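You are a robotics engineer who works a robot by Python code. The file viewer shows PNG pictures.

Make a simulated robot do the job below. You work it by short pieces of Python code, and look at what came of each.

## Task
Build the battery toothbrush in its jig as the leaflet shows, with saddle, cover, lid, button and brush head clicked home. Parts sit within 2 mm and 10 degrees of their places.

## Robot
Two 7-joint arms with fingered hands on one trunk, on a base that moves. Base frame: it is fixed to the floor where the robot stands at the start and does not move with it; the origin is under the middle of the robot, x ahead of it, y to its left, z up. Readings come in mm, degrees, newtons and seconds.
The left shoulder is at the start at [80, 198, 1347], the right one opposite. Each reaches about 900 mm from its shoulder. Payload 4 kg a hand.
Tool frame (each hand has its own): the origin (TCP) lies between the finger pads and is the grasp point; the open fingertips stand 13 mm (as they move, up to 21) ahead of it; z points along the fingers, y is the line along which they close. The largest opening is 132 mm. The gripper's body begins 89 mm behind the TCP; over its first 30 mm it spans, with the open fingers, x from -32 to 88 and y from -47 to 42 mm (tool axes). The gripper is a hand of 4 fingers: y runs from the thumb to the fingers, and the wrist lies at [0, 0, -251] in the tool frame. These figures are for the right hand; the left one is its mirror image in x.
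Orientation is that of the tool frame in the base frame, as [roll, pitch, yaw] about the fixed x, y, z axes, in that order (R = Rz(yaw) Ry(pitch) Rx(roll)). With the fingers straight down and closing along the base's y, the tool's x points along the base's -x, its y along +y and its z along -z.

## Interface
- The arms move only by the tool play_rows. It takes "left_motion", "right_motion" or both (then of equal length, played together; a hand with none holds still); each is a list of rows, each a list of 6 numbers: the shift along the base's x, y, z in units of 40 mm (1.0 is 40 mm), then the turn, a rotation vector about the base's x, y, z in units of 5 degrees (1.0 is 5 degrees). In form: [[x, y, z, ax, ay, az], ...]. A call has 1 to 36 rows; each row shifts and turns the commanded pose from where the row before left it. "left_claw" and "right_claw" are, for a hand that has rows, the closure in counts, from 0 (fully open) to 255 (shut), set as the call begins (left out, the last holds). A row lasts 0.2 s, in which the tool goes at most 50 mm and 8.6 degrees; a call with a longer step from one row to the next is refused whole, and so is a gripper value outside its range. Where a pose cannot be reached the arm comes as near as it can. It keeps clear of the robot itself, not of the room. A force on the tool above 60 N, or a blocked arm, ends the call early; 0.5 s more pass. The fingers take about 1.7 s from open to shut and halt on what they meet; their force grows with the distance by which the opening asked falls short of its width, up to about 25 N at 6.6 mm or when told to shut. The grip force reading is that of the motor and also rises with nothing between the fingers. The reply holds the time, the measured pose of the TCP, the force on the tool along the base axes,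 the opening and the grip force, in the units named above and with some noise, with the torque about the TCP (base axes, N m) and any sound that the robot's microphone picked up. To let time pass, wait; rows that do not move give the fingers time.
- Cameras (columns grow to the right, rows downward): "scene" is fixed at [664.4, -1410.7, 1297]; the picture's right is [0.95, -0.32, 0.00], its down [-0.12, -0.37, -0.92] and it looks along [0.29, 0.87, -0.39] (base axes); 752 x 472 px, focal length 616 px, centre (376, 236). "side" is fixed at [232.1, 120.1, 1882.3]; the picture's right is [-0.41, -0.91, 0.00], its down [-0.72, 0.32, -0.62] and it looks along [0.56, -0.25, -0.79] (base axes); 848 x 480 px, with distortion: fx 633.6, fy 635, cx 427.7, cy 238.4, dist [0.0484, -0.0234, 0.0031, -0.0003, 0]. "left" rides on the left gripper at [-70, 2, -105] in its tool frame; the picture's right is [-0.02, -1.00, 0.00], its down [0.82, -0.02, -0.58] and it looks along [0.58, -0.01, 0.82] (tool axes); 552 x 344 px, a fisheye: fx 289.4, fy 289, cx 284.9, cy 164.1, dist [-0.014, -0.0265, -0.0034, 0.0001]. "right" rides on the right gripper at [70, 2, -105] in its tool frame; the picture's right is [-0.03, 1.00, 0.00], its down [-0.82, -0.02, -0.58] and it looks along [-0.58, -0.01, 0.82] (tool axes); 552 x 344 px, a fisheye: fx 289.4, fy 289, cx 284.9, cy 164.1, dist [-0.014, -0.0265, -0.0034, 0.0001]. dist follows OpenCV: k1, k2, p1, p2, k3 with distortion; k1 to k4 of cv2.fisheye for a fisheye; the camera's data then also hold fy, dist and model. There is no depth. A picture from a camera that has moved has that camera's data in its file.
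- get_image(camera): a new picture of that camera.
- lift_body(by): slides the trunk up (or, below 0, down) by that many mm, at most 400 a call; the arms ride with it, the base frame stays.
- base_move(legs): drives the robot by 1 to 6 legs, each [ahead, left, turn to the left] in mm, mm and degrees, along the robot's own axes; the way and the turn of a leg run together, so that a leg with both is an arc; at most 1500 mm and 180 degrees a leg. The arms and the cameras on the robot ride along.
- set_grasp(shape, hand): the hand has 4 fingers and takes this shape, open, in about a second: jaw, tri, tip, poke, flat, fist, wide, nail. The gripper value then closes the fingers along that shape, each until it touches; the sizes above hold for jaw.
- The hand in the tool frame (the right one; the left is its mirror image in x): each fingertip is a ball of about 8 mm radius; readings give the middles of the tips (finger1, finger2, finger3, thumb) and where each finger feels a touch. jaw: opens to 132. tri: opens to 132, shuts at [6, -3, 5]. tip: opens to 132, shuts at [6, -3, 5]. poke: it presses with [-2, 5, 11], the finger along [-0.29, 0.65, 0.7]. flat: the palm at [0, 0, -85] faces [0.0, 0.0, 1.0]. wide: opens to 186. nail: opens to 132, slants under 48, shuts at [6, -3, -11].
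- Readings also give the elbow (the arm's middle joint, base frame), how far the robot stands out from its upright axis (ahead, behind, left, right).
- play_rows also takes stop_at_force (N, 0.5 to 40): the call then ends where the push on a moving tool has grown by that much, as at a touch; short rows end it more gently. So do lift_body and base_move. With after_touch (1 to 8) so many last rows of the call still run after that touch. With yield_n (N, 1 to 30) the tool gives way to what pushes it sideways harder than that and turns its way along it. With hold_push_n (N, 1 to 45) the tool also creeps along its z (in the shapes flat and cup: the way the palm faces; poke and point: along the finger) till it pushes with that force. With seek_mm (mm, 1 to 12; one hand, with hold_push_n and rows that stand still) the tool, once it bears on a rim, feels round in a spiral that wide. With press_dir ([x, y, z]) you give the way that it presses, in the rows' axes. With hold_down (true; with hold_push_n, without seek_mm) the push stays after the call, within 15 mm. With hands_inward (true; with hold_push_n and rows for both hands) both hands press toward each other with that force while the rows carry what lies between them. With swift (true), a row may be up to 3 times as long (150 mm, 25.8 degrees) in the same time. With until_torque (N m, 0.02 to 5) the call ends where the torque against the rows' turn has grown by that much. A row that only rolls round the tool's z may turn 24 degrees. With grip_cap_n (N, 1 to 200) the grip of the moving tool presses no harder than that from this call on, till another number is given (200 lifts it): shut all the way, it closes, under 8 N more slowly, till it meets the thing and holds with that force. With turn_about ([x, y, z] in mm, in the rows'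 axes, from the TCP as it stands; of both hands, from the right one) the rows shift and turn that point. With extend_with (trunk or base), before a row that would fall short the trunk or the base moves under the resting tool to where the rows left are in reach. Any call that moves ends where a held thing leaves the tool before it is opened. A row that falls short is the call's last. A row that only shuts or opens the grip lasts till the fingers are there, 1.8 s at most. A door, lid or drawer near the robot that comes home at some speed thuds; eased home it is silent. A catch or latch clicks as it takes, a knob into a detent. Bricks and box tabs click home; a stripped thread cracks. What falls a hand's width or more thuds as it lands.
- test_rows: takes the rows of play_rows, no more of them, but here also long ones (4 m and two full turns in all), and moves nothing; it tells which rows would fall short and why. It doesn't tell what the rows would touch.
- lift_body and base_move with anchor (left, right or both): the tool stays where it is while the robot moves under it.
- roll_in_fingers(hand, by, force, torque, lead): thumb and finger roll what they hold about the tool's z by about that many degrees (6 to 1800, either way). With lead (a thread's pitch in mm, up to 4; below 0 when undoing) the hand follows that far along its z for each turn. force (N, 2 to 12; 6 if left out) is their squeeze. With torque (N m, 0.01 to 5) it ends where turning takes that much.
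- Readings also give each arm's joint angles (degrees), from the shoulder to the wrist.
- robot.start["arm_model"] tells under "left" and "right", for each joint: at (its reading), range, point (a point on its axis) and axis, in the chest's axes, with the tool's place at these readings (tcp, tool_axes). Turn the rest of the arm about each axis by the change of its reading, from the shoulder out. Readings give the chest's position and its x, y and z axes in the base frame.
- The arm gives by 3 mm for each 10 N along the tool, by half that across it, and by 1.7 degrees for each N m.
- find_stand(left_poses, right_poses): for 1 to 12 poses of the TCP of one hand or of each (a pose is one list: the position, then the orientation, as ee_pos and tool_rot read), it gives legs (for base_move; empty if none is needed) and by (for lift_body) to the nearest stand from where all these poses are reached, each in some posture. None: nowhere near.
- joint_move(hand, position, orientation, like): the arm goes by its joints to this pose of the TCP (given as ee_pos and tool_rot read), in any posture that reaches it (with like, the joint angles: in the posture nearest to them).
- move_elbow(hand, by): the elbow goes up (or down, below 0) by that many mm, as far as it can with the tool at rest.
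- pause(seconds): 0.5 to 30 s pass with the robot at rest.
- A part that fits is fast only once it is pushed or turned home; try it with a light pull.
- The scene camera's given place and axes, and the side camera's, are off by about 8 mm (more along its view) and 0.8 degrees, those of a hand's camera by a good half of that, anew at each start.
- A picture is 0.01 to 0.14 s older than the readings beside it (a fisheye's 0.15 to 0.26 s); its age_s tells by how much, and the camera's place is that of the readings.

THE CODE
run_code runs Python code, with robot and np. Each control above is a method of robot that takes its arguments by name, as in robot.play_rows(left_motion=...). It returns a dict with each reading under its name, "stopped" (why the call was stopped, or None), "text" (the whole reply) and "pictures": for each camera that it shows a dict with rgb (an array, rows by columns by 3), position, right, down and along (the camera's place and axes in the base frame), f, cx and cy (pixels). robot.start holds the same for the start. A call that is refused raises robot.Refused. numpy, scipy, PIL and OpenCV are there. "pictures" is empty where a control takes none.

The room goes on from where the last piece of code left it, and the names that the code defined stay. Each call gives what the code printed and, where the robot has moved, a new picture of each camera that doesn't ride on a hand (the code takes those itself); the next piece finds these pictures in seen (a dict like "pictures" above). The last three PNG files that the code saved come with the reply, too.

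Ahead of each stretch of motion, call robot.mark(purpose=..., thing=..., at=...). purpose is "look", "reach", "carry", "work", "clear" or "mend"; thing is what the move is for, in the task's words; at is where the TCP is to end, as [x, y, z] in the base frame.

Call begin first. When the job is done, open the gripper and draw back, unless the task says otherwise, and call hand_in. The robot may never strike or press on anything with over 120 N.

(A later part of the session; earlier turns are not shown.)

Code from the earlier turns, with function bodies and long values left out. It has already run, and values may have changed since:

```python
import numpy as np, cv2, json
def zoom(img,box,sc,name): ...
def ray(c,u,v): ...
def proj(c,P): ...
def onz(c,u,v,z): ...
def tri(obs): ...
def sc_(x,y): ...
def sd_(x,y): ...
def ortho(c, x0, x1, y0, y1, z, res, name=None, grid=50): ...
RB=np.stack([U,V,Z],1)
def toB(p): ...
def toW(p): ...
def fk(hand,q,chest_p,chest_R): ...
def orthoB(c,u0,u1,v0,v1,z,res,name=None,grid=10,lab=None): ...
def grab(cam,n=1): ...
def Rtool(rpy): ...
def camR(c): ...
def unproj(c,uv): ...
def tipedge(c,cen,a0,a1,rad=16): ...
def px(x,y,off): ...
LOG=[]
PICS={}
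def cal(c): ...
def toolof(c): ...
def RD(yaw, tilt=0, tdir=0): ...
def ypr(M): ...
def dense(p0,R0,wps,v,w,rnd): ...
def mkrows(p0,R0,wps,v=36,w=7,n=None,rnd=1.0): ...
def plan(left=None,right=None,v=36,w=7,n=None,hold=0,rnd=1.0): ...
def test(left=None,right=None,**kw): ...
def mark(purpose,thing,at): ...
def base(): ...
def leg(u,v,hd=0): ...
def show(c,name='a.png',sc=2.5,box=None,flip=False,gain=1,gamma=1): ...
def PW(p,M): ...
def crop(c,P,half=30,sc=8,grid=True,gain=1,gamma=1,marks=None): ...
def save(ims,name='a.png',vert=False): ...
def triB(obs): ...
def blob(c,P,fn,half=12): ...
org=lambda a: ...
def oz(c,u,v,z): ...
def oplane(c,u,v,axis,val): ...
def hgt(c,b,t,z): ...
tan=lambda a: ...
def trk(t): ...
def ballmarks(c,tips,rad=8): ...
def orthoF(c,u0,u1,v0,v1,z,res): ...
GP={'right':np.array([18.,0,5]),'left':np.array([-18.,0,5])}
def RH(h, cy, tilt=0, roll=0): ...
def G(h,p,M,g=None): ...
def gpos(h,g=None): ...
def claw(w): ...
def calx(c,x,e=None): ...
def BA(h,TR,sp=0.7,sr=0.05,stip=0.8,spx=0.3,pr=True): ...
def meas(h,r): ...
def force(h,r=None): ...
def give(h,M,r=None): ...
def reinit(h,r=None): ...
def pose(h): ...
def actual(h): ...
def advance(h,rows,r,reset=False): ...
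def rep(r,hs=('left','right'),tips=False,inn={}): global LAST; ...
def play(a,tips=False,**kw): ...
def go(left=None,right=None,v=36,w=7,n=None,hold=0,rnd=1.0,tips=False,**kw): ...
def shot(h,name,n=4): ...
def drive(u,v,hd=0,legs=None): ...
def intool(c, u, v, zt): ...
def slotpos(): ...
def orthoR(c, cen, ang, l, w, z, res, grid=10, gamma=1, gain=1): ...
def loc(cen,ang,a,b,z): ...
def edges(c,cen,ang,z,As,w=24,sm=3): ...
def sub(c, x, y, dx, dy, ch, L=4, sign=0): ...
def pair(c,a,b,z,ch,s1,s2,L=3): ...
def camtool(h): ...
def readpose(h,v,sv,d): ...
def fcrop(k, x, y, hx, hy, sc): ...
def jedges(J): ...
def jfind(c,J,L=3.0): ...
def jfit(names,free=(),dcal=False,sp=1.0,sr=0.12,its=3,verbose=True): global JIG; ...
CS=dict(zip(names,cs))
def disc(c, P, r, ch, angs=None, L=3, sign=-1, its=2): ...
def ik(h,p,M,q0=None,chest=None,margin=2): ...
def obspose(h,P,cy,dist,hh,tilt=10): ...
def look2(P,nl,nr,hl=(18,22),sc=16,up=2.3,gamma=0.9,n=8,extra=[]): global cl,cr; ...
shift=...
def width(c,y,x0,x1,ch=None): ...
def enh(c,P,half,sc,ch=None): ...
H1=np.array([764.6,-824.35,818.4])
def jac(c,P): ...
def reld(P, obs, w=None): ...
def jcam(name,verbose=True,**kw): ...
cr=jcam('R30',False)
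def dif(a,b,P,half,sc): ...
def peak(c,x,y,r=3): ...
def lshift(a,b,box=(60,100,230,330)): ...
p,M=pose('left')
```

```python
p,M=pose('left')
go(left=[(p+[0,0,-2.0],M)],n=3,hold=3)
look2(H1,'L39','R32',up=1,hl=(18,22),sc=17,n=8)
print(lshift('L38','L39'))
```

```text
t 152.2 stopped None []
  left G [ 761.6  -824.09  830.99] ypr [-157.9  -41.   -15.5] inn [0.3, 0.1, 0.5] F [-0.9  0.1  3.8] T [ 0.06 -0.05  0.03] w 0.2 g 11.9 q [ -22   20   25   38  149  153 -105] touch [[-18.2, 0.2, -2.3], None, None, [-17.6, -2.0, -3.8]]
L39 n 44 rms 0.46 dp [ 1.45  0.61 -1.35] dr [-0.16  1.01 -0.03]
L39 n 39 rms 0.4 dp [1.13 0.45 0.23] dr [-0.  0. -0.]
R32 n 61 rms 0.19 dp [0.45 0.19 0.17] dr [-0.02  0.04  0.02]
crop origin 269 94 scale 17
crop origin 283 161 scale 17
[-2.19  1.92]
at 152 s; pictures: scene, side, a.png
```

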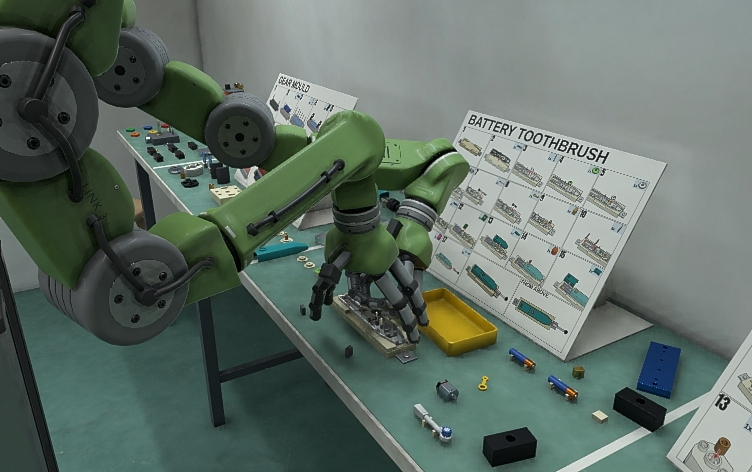

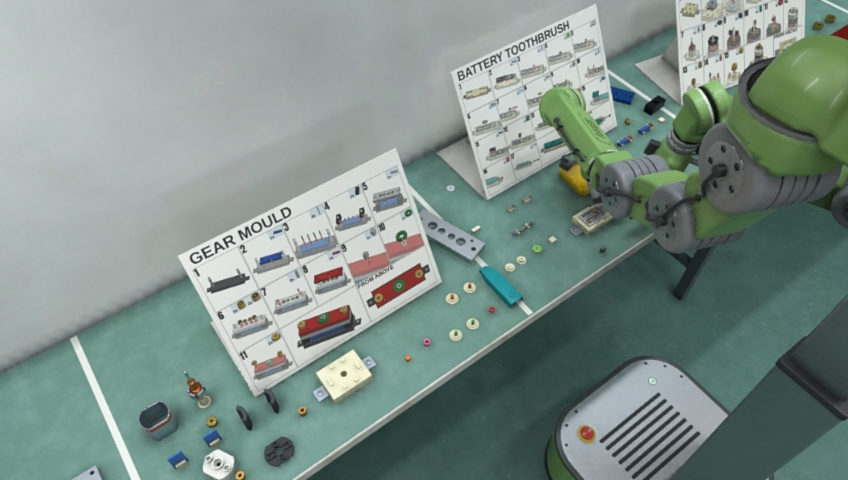

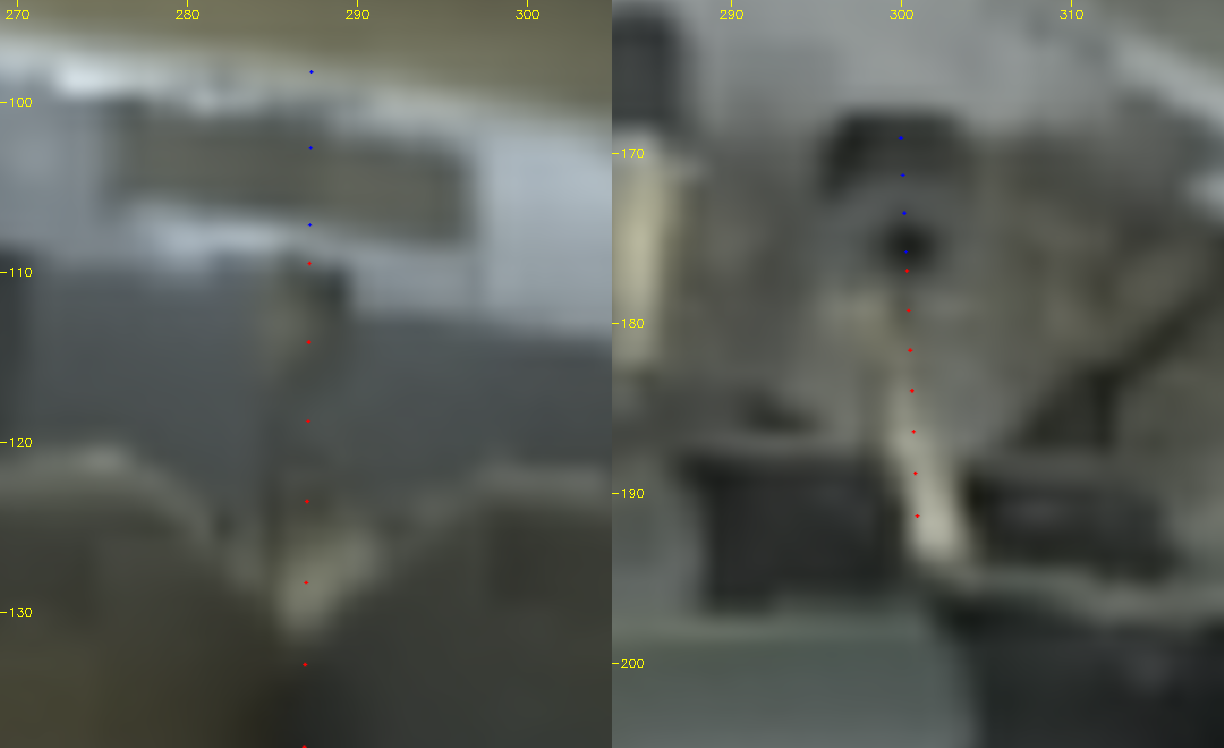

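```python
mark('mend','second pin',G('left',[760,-825,841],M)[0])
p,M=pose('left')
go(left=[(p+[0,0,3],M),(p+[-1.5,-0.5,11],M)],v=4,hold=5)
look2(H1+[0,0,6],'L40','R33',up=4,hl=(18,24),sc=16,n=10)
```

```text
t 154.3 stopped None []
  left G [ 759.95 -824.71  841.3 ] ypr [-157.9  -41.   -15.5] inn [-0.2, -0.0, 0.3] F [-0.1 -0.1 -0.1] T [ 0.04  0.02 -0.01] w 0.2 g 12.0 q [ -22   17   29   38  146  156 -107] touch [[-18.1, 0.7, -2.7], None, None, [-18.3, -2.4, -4.3]]
L40 n 46 rms 0.37 dp [ 0.68  1.45 -0.49] dr [ 0.01 -0.   -0.15]
R33 n 66 rms 0.23 dp [0.74 0.07 0.2 ] dr [-0.02  0.05  0.06]
crop origin 273 83 scale 16
crop origin 283 166 scale 16
at 154 s; pictures: scene, side, a.png
```

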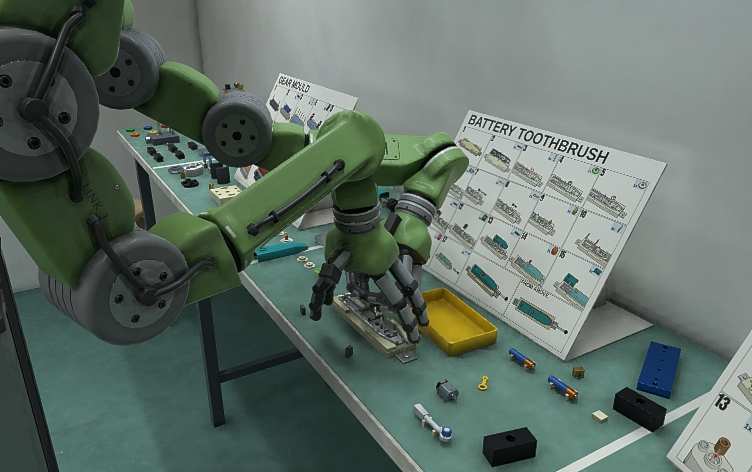

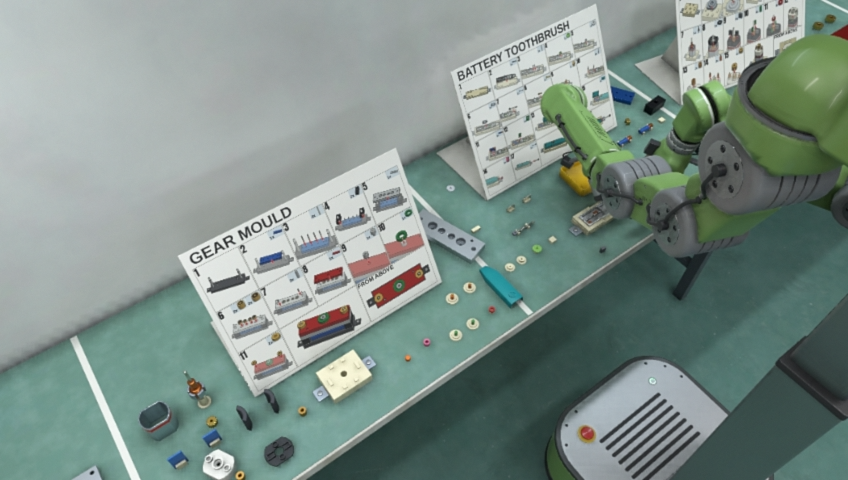

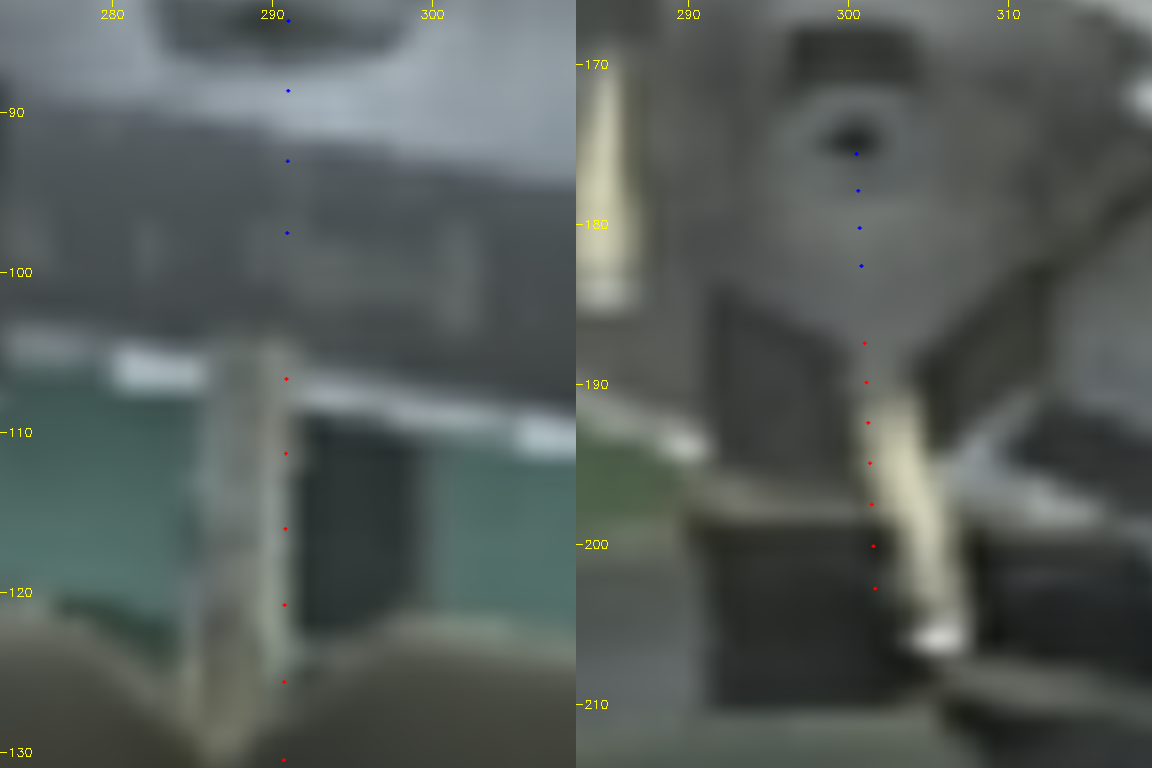

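```python
print(GP, gpos('left'), gpos('right'))
print(pose('left'), actual('left'))
```

```text
{'right': array([ 18.,   0., -11.]), 'left': array([-16.,   0.,  -3.])} [ 759.95 -824.71  841.3 ] [ 709.29 -876.69  869.57]
(array([ 747.52, -829.77,  850.51]), array([[-0.65, -0.38, -0.66],
       [-0.27,  0.93, -0.27],
       [ 0.71, -0.  , -0.71]])) (array([ 747.52, -829.77,  850.51]), array([[-0.65, -0.38, -0.66],
       [-0.27,  0.93, -0.27],
       [ 0.71, -0.  , -0.71]]))
at 154 s; pictures: none, as the robot has not moved
```

```python
shot('left','L41',12);shot('right','R34',12);cl=jcam('L41');cr=jcam('R34')
P=np.array([762,-824.5,826])
save([crop(cl,P,(30,36),12,gamma=0.8),crop(cr,P,(30,36),12,gamma=0.8)],'a.png')
show(cl,'b.png',2)
show(cr,'c.png',2)
print(toB(cl['position']),toB(cr['position']))
```

```text
L41 n 46 rms 0.36 dp [ 0.66  1.43 -0.5 ] dr [ 0.02 -0.   -0.16]
R34 n 66 rms 0.23 dp [0.73 0.08 0.21] dr [-0.02  0.05  0.06]
crop origin 259 67 scale 12
crop origin 273 146 scale 12
[ 864.37 -780.74  869.95] [ 655.91 -908.74  944.65]
at 154 s; pictures: a.png, b.png, c.png
```

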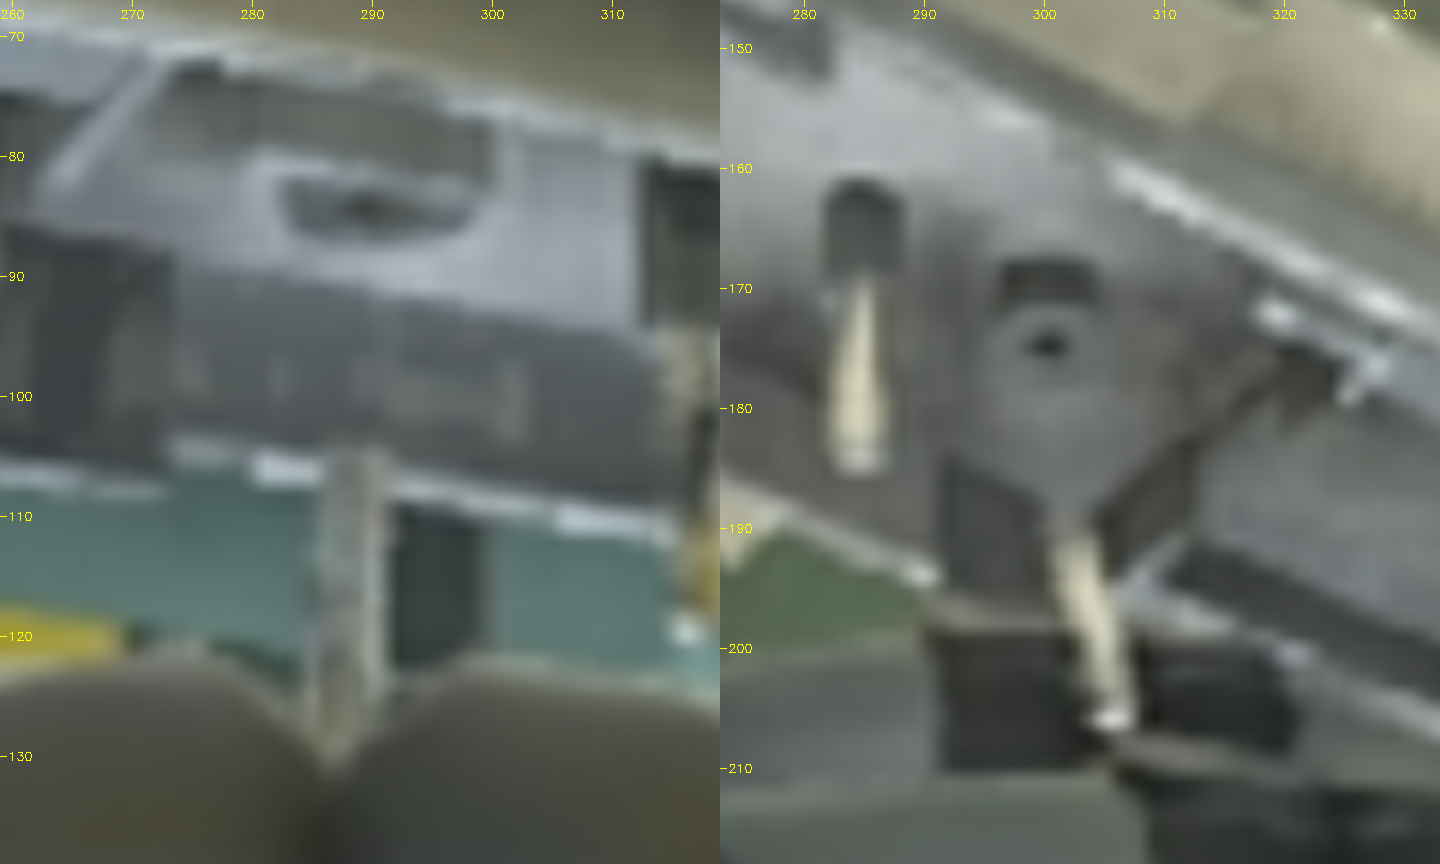

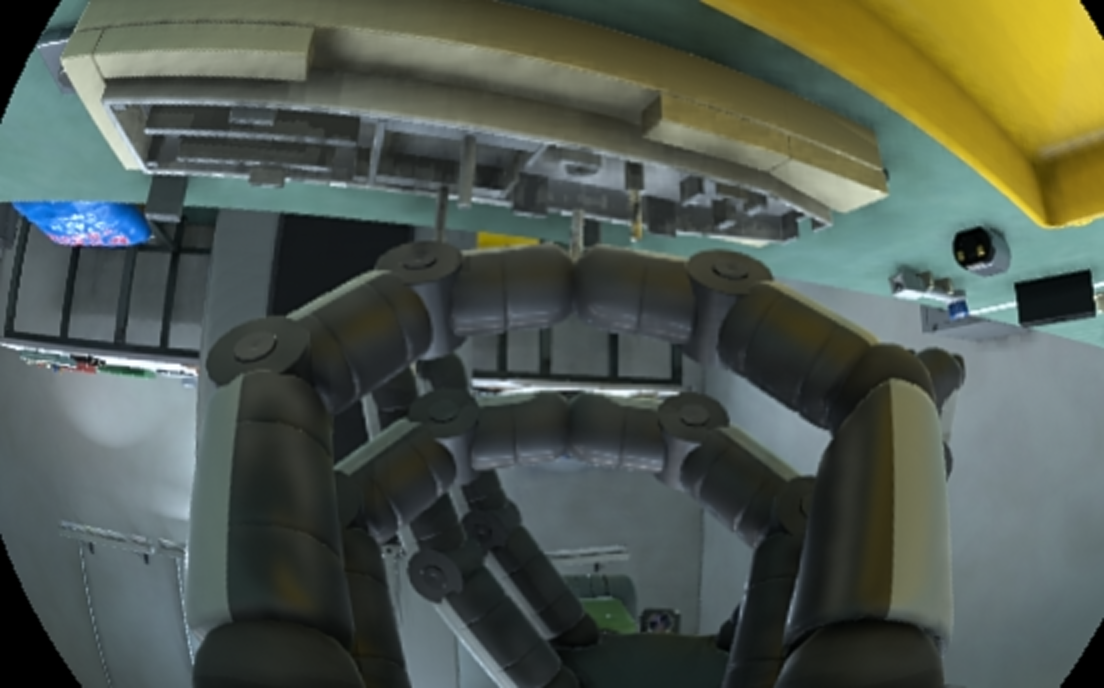

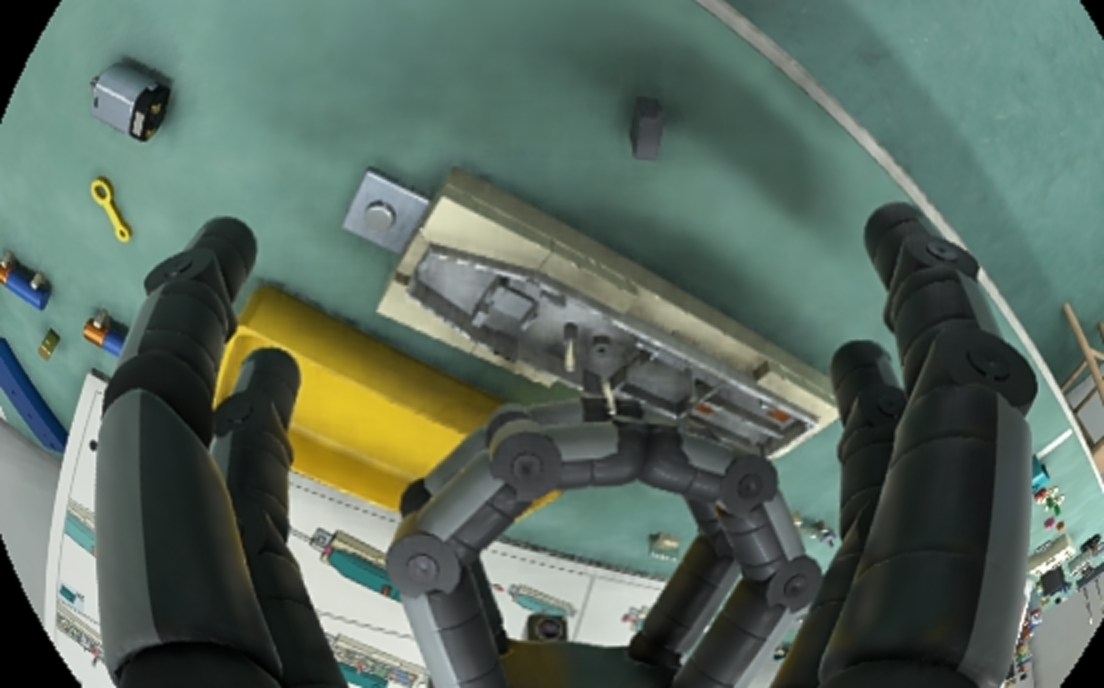

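```python
for ty in (186,187,188,189,190.5):
    tx=302.3+(ty-190.5)*0.2
    d,r=reld(H1,[(cl,(289.7,84.2),(288.7,104.6)),(cr,(300.2,174.8),(tx,ty))])
    tip=np.array(H1)+d
    # top on right ray
    o=toB(cr['position']);
    best=[]
    for z in np.arange(838,850,0.1):
        T=oz(cr,305.6+ (proj(cr,toW(H1))[0][0]-300.2),205.8+(proj(cr,toW(H1))[0][1]-174.8),z)
        best.append((abs(np.linalg.norm(T-tip)-16.5),T))
    T=min(best,key=lambda a:a[0])[1]
    a=(T-tip)/np.linalg.norm(T-tip)
    print(ty,'d',d.round(2),'res',np.round(r,2),'top',T.round(2),'axis',a.round(3),'lean',np.degrees(np.arccos(a[2])).round(1))
print(proj(cl,toW(H1)),proj(cr,toW(H1)))
print(cl['tool'][0]+cl['tool'][1]@GP['left'])
im=crop(cr,(302,192),(14,20),24,gamma=1)
save([enh(im) if False else cv2.normalize(im,None,0,400,cv2.NORM_MINMAX)],'a.png')
```

```text
186 d [0.03 0.44 9.24] res [ 0.11 -0.02  0.17  0.04] top [ 762.49 -822.98  844.  ] axis [-0.13  0.06  0.99] lean 8.1
187 d [0.55 0.75 9.49] res [ 0.29 -0.06  0.46  0.1 ] top [ 762.38 -823.06  844.1 ] axis [-0.17  0.03  0.98] lean 9.9
188 d [1.08 1.06 9.74] res [ 0.48 -0.1   0.75  0.17] top [ 762.17 -823.23  844.3 ] axis [-0.21  0.    0.98] lean 12.3
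189 d [ 1.61  1.36 10.  ] res [ 0.66 -0.14  1.04  0.24] top [ 762.06 -823.32  844.4 ] axis [-0.25 -0.02  0.97] lean 14.6
190.5 d [ 2.4   1.82 10.38] res [ 0.93 -0.2   1.49  0.34] top [ 761.96 -823.4   844.5 ] axis [-0.3  -0.05  0.95] lean 18.0
[[291.04  84.29]] [[300.49 175.6 ]]
[ 760.49 -822.97  840.78]
crop origin 288 172 scale 24
at 154 s; pictures: a.png
```

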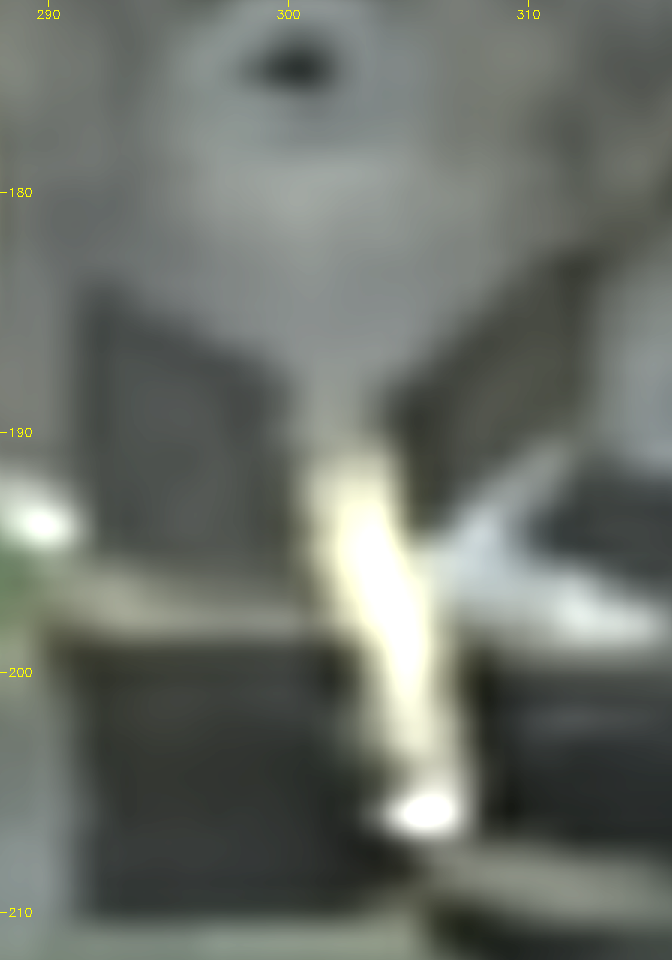

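```python
ks=['L32','L33','L34','L35','L36','L37','L38','L39','L41']
ims=[crop(cal(PICS[k]),(289,112),(16,24),10,gamma=0.8) for k in ks]
save(ims[:5],'a.png');save(ims[5:],'b.png')
ks=['R26','R27','R28','R29','R30','R31','R32','R34']
ims=[crop(CS[k] if k in CS else cal(PICS[k]),np.array(H1)+[0,0,8],(16,24),10,gamma=0.8) for k in ks]
save([np.hstack(ims[:4]),np.hstack(ims[4:])],'c.png',vert=True)
for r in LOG[-14:]:
    print(round(r['time'],1),r['stopped'],np.round(RB.T@np.array(r['left_ft_force']),1),r.get('left_mean force'),r['left_width'],np.round(toB(np.array(r['left_ee_pos'])),1))
```

```text
crop origin 273 88 scale 10
crop origin 273 88 scale 10
crop origin 273 88 scale 10
crop origin 273 88 scale 10
crop origin 273 88 scale 10
crop origin 273 88 scale 10
crop origin 273 88 scale 10
crop origin 273 88 scale 10
crop origin 273 88 scale 10
crop origin 285 161 scale 10
crop origin 285 161 scale 10
crop origin 285 161 scale 10
crop origin 285 161 scale 10
crop origin 285 161 scale 10
crop origin 285 161 scale 10
crop origin 285 161 scale 10
crop origin 285 161 scale 10
127.7 None [-0.2 -1.8  3.1] None 8.5 [ 751.3 -843.5  838.5]
131.8 None [ 0.3 -0.9 -0.3] [0.08, 0.11, -0.21] 11.7 [ 773.3 -542.4  837.6]
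133.7 None [ 0.   0.  -0.8] [0.3, -0.05, -0.03] 11.7 [ 771.  -544.7  821.5]
134.2 None [0.5 0.5 0.8] None 11.7 [ 773.  -544.4  822.6]
135.7 None [-1.2 -0.9  0.2] [-0.61, -0.09, 0.08] 0.2 [ 772.6 -544.4  822.3]
137.4 None [1.1 0.7 0.5] None 0.2 [ 772.1 -544.2  840.7]
141.3 None [0.  0.6 0. ] [0.1, -0.05, 0.02] 0.2 [ 750.6 -831.3  845.7]
143.2 None [0.9 0.1 0.9] [0.5, -0.03, 1.2] 0.2 [ 750.4 -832.7  842.9]
145.9 None [-0.2  0.1  0.6] [0.18, 0.01, 0.03] 0.2 [ 750.  -829.3  843.5]
147.8 stopped in row 7 (left hand): the force on the tool changed by as much as was asked; the commanded pose now lies on the row's line, as far along as the tool got [ 0.8 -0.3 -0.1] None 0.2 [ 751.2 -828.2  840.7]
149.7 stopped in row 7 (left hand): the force on the tool changed by as much as was asked; the commanded pose now lies on the row's line, as far along as the tool got [-0.1 -0.6  0.2] None 0.2 [ 748.8 -826.7  840.2]
150.9 None [ 0.3  0.3 -0.3] [0.21, 0.02, -0.19] 0.2 [ 749.4 -829.5  840.3]
152.2 None [-0.9  0.6  2.8] [-0.93, -0.07, 3.77] 0.2 [ 749.8 -829.2  841.3]
154.3 None [ 0.2  0.1 -0.2] [-0.06, -0.09, -0.06] 0.2 [ 747.7 -829.2  850.1]
at 154 s; pictures: a.png, b.png, c.png
```

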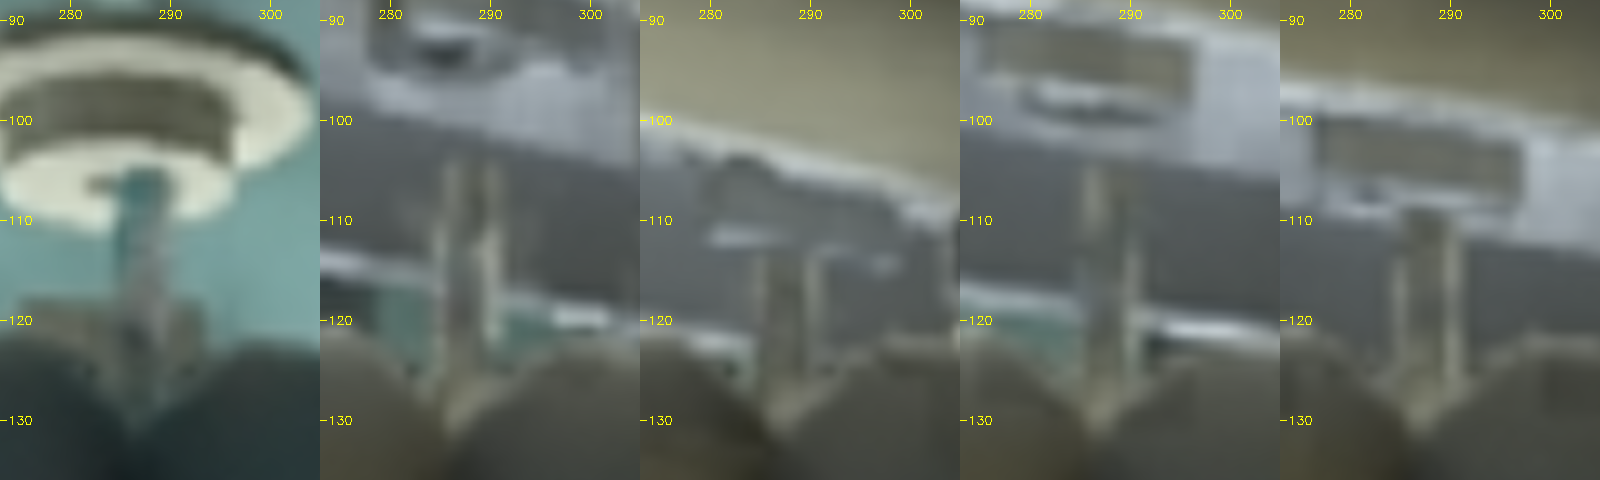

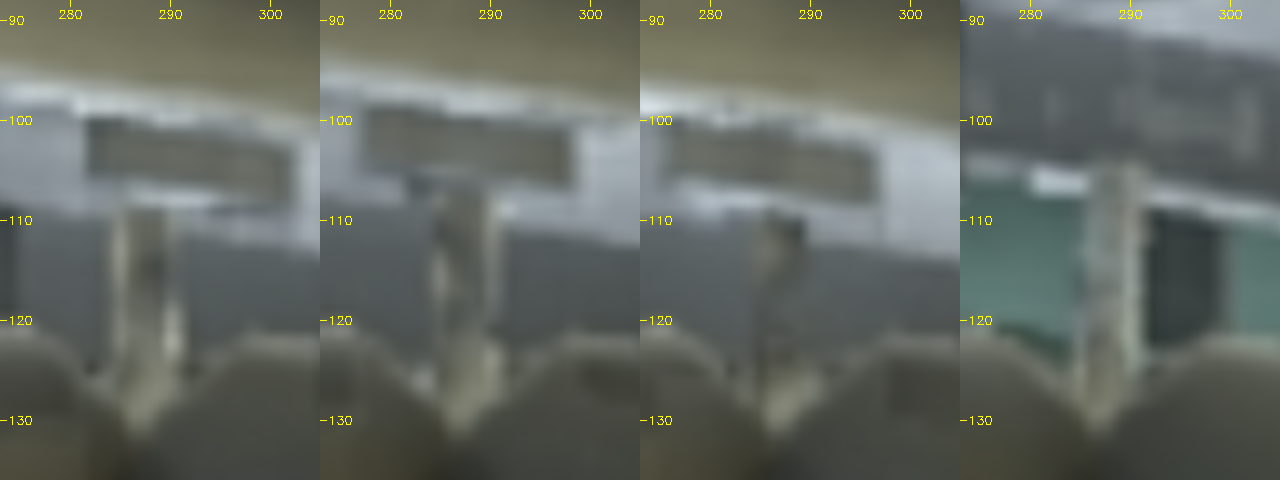

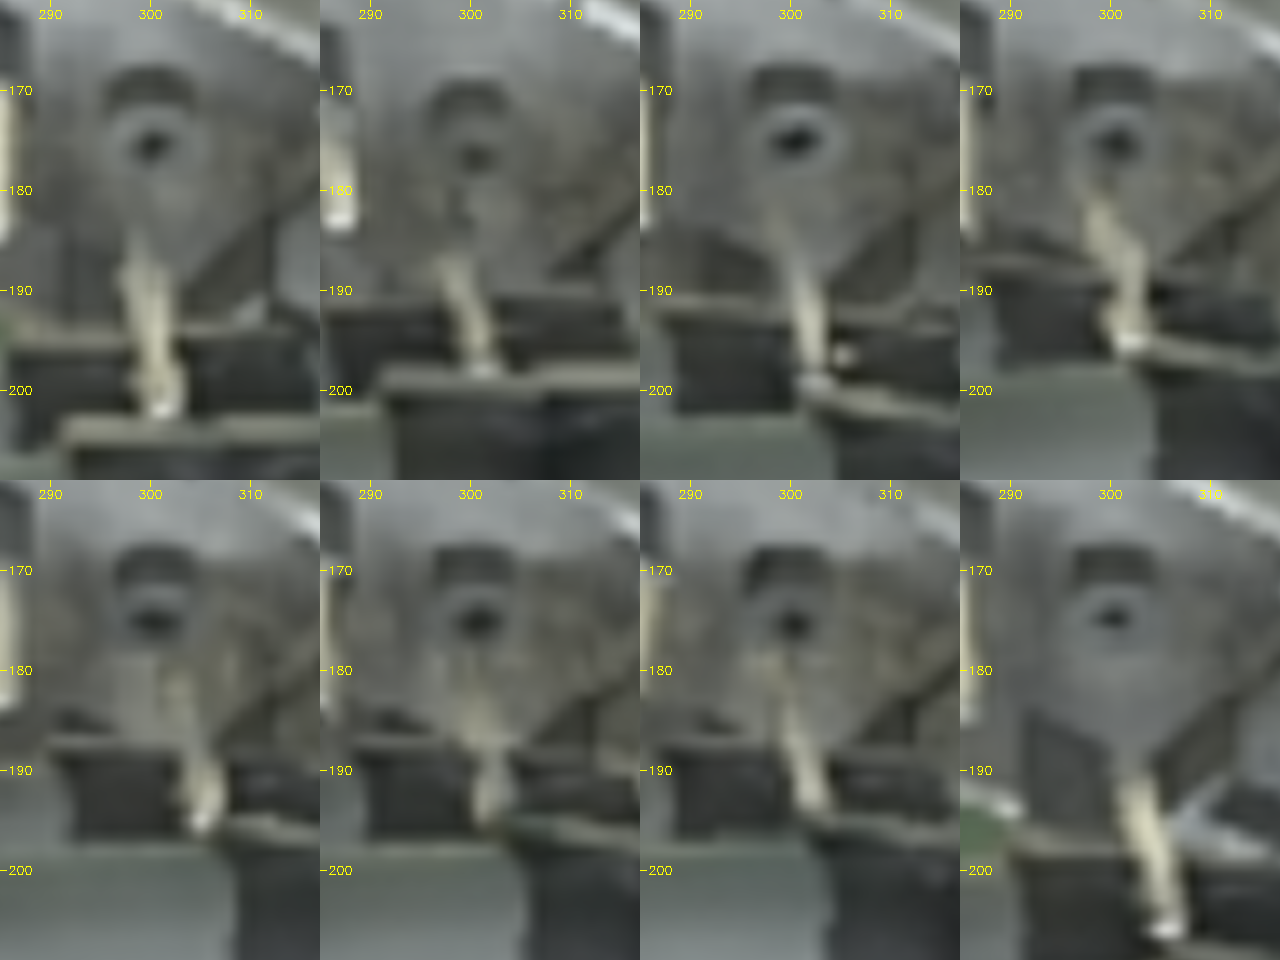

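```python
M=RH('left',22,45)
g0=gpos('left');tg=g0+np.array([-1.3,-1.3,-7.6])
print(tg)
mark('mend','rear pin',G('left',tg,M)[0])
r=go(left=[G('left',tg,M)],n=3,hold=4)
print(gpos('left'))
shot('left','L42',10);shot('right','R35',10);cl=jcam('L42');cr=jcam('R35')
print(cl['tool'][0]+cl['tool'][1]@GP['left'])
P=np.array(H1)
save([crop(cl,P+[0,0,4],(20,24),16,gamma=0.8),crop(cr,P+[0,0,6],(20,24),16,gamma=0.8)],'a.png')
```

```text
[ 758.65 -826.01  833.7 ]
t 155.8 stopped None []
  left G [ 758.69 -826.09  833.71] ypr [-158.   -41.   -15.4] inn [0.2, -0.3, 0.1] F [0.6 0.3 0.2] T [-0.01  0.01  0.01] w 0.2 g 12.1 q [ -22   18   26   39  148  154 -105] touch [[-17.4, -0.3, -2.3], None, None, [-18.9, -1.8, -3.8]]
[ 758.69 -826.09  833.71]
L42 n 39 rms 0.43 dp [0.23 0.48 0.25] dr [ 0.04 -0.76 -0.09]
L42 n 35 rms 0.35 dp [ 0.64  0.65 -0.8 ] dr [-0. -0. -0.]
R35 n 58 rms 0.22 dp [0.87 0.02 0.17] dr [-0.02  0.07  0.09]
[ 759.33 -825.45  832.91]
crop origin 266 85 scale 16
crop origin 281 159 scale 16
at 156 s; pictures: scene, side, a.png
```

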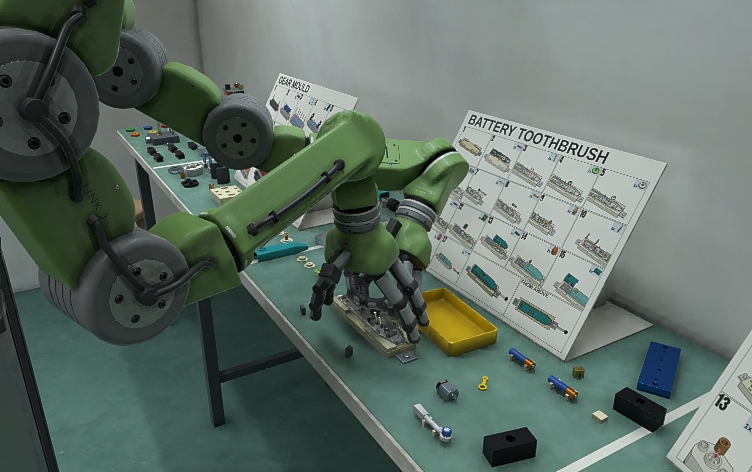

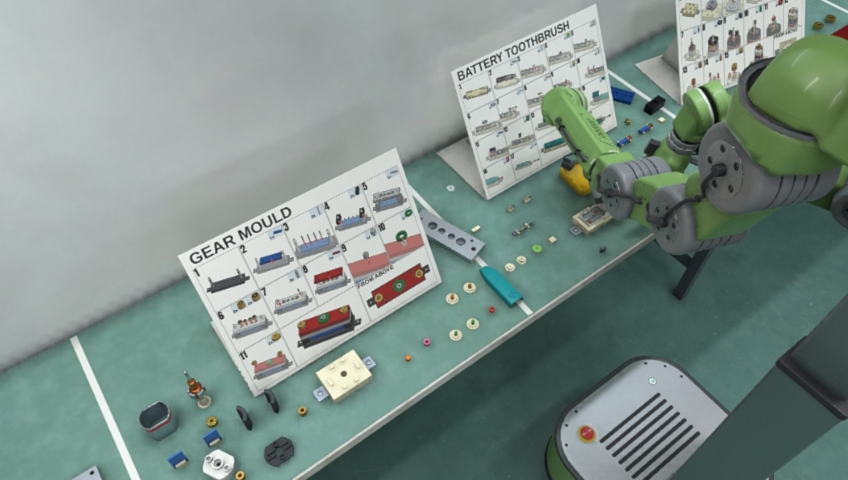

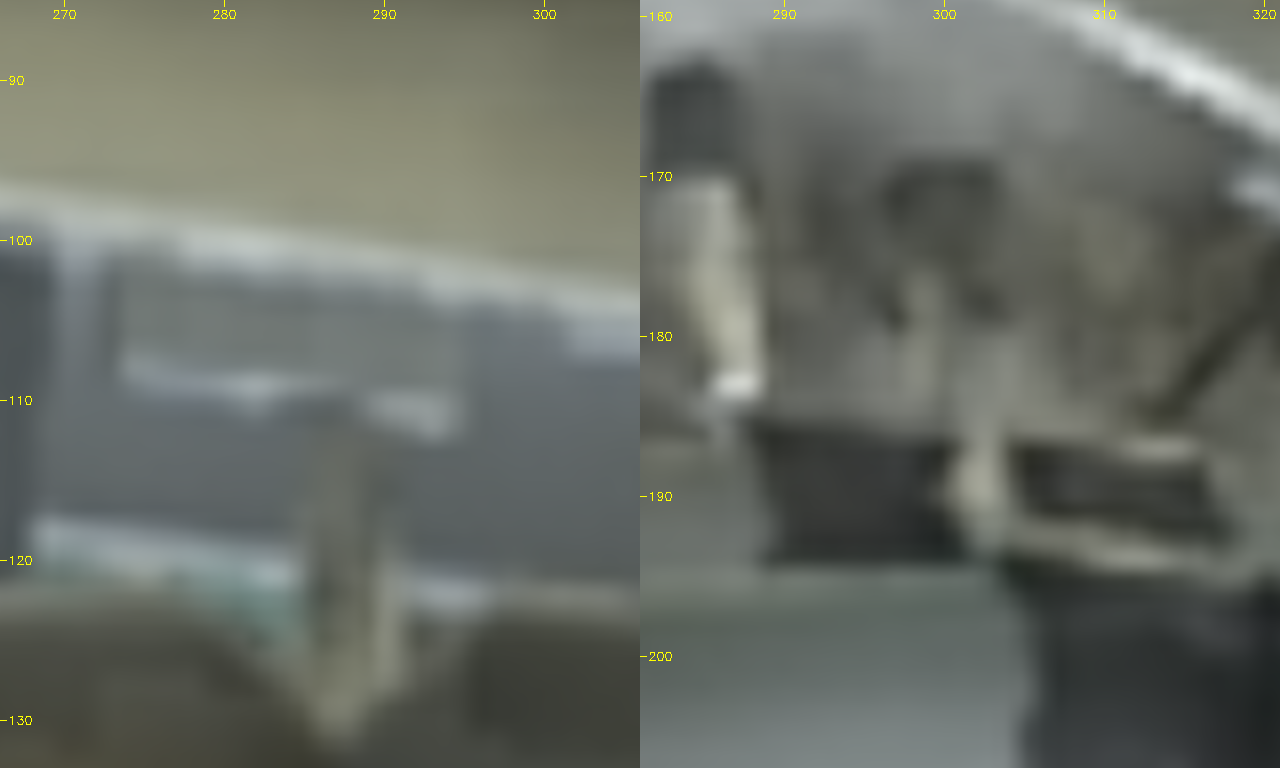

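```python
P=np.array(H1)+[0,8,8]
save([crop(CS['R34'],P,(62,45),6,gamma=0.8),crop(CS['R35'],P,(62,45),6,gamma=0.8)],'a.png')
save([crop(CS['L41'],(255,110),(90,40),7,gamma=0.8),crop(CS['L42'],(255,125),(90,40),7,gamma=0.8),crop(CS['L39'],(255,125),(90,40),7,gamma=0.8)],'b.png',vert=True)
for j in robot.start['arm_model']['left']['joints'] if 'joints' in robot.start['arm_model']['left'] else []: print(j)
print(robot.start['arm_model']['left'].keys())
```

```text
crop origin 249 145 scale 6
crop origin 249 145 scale 6
crop origin 165 70 scale 7
crop origin 165 85 scale 7
crop origin 165 85 scale 7
dict_keys(['at', 'range', 'point', 'axis', 'slides', 'tcp', 'tool_axes'])
at 156 s; pictures: a.png, b.png
```

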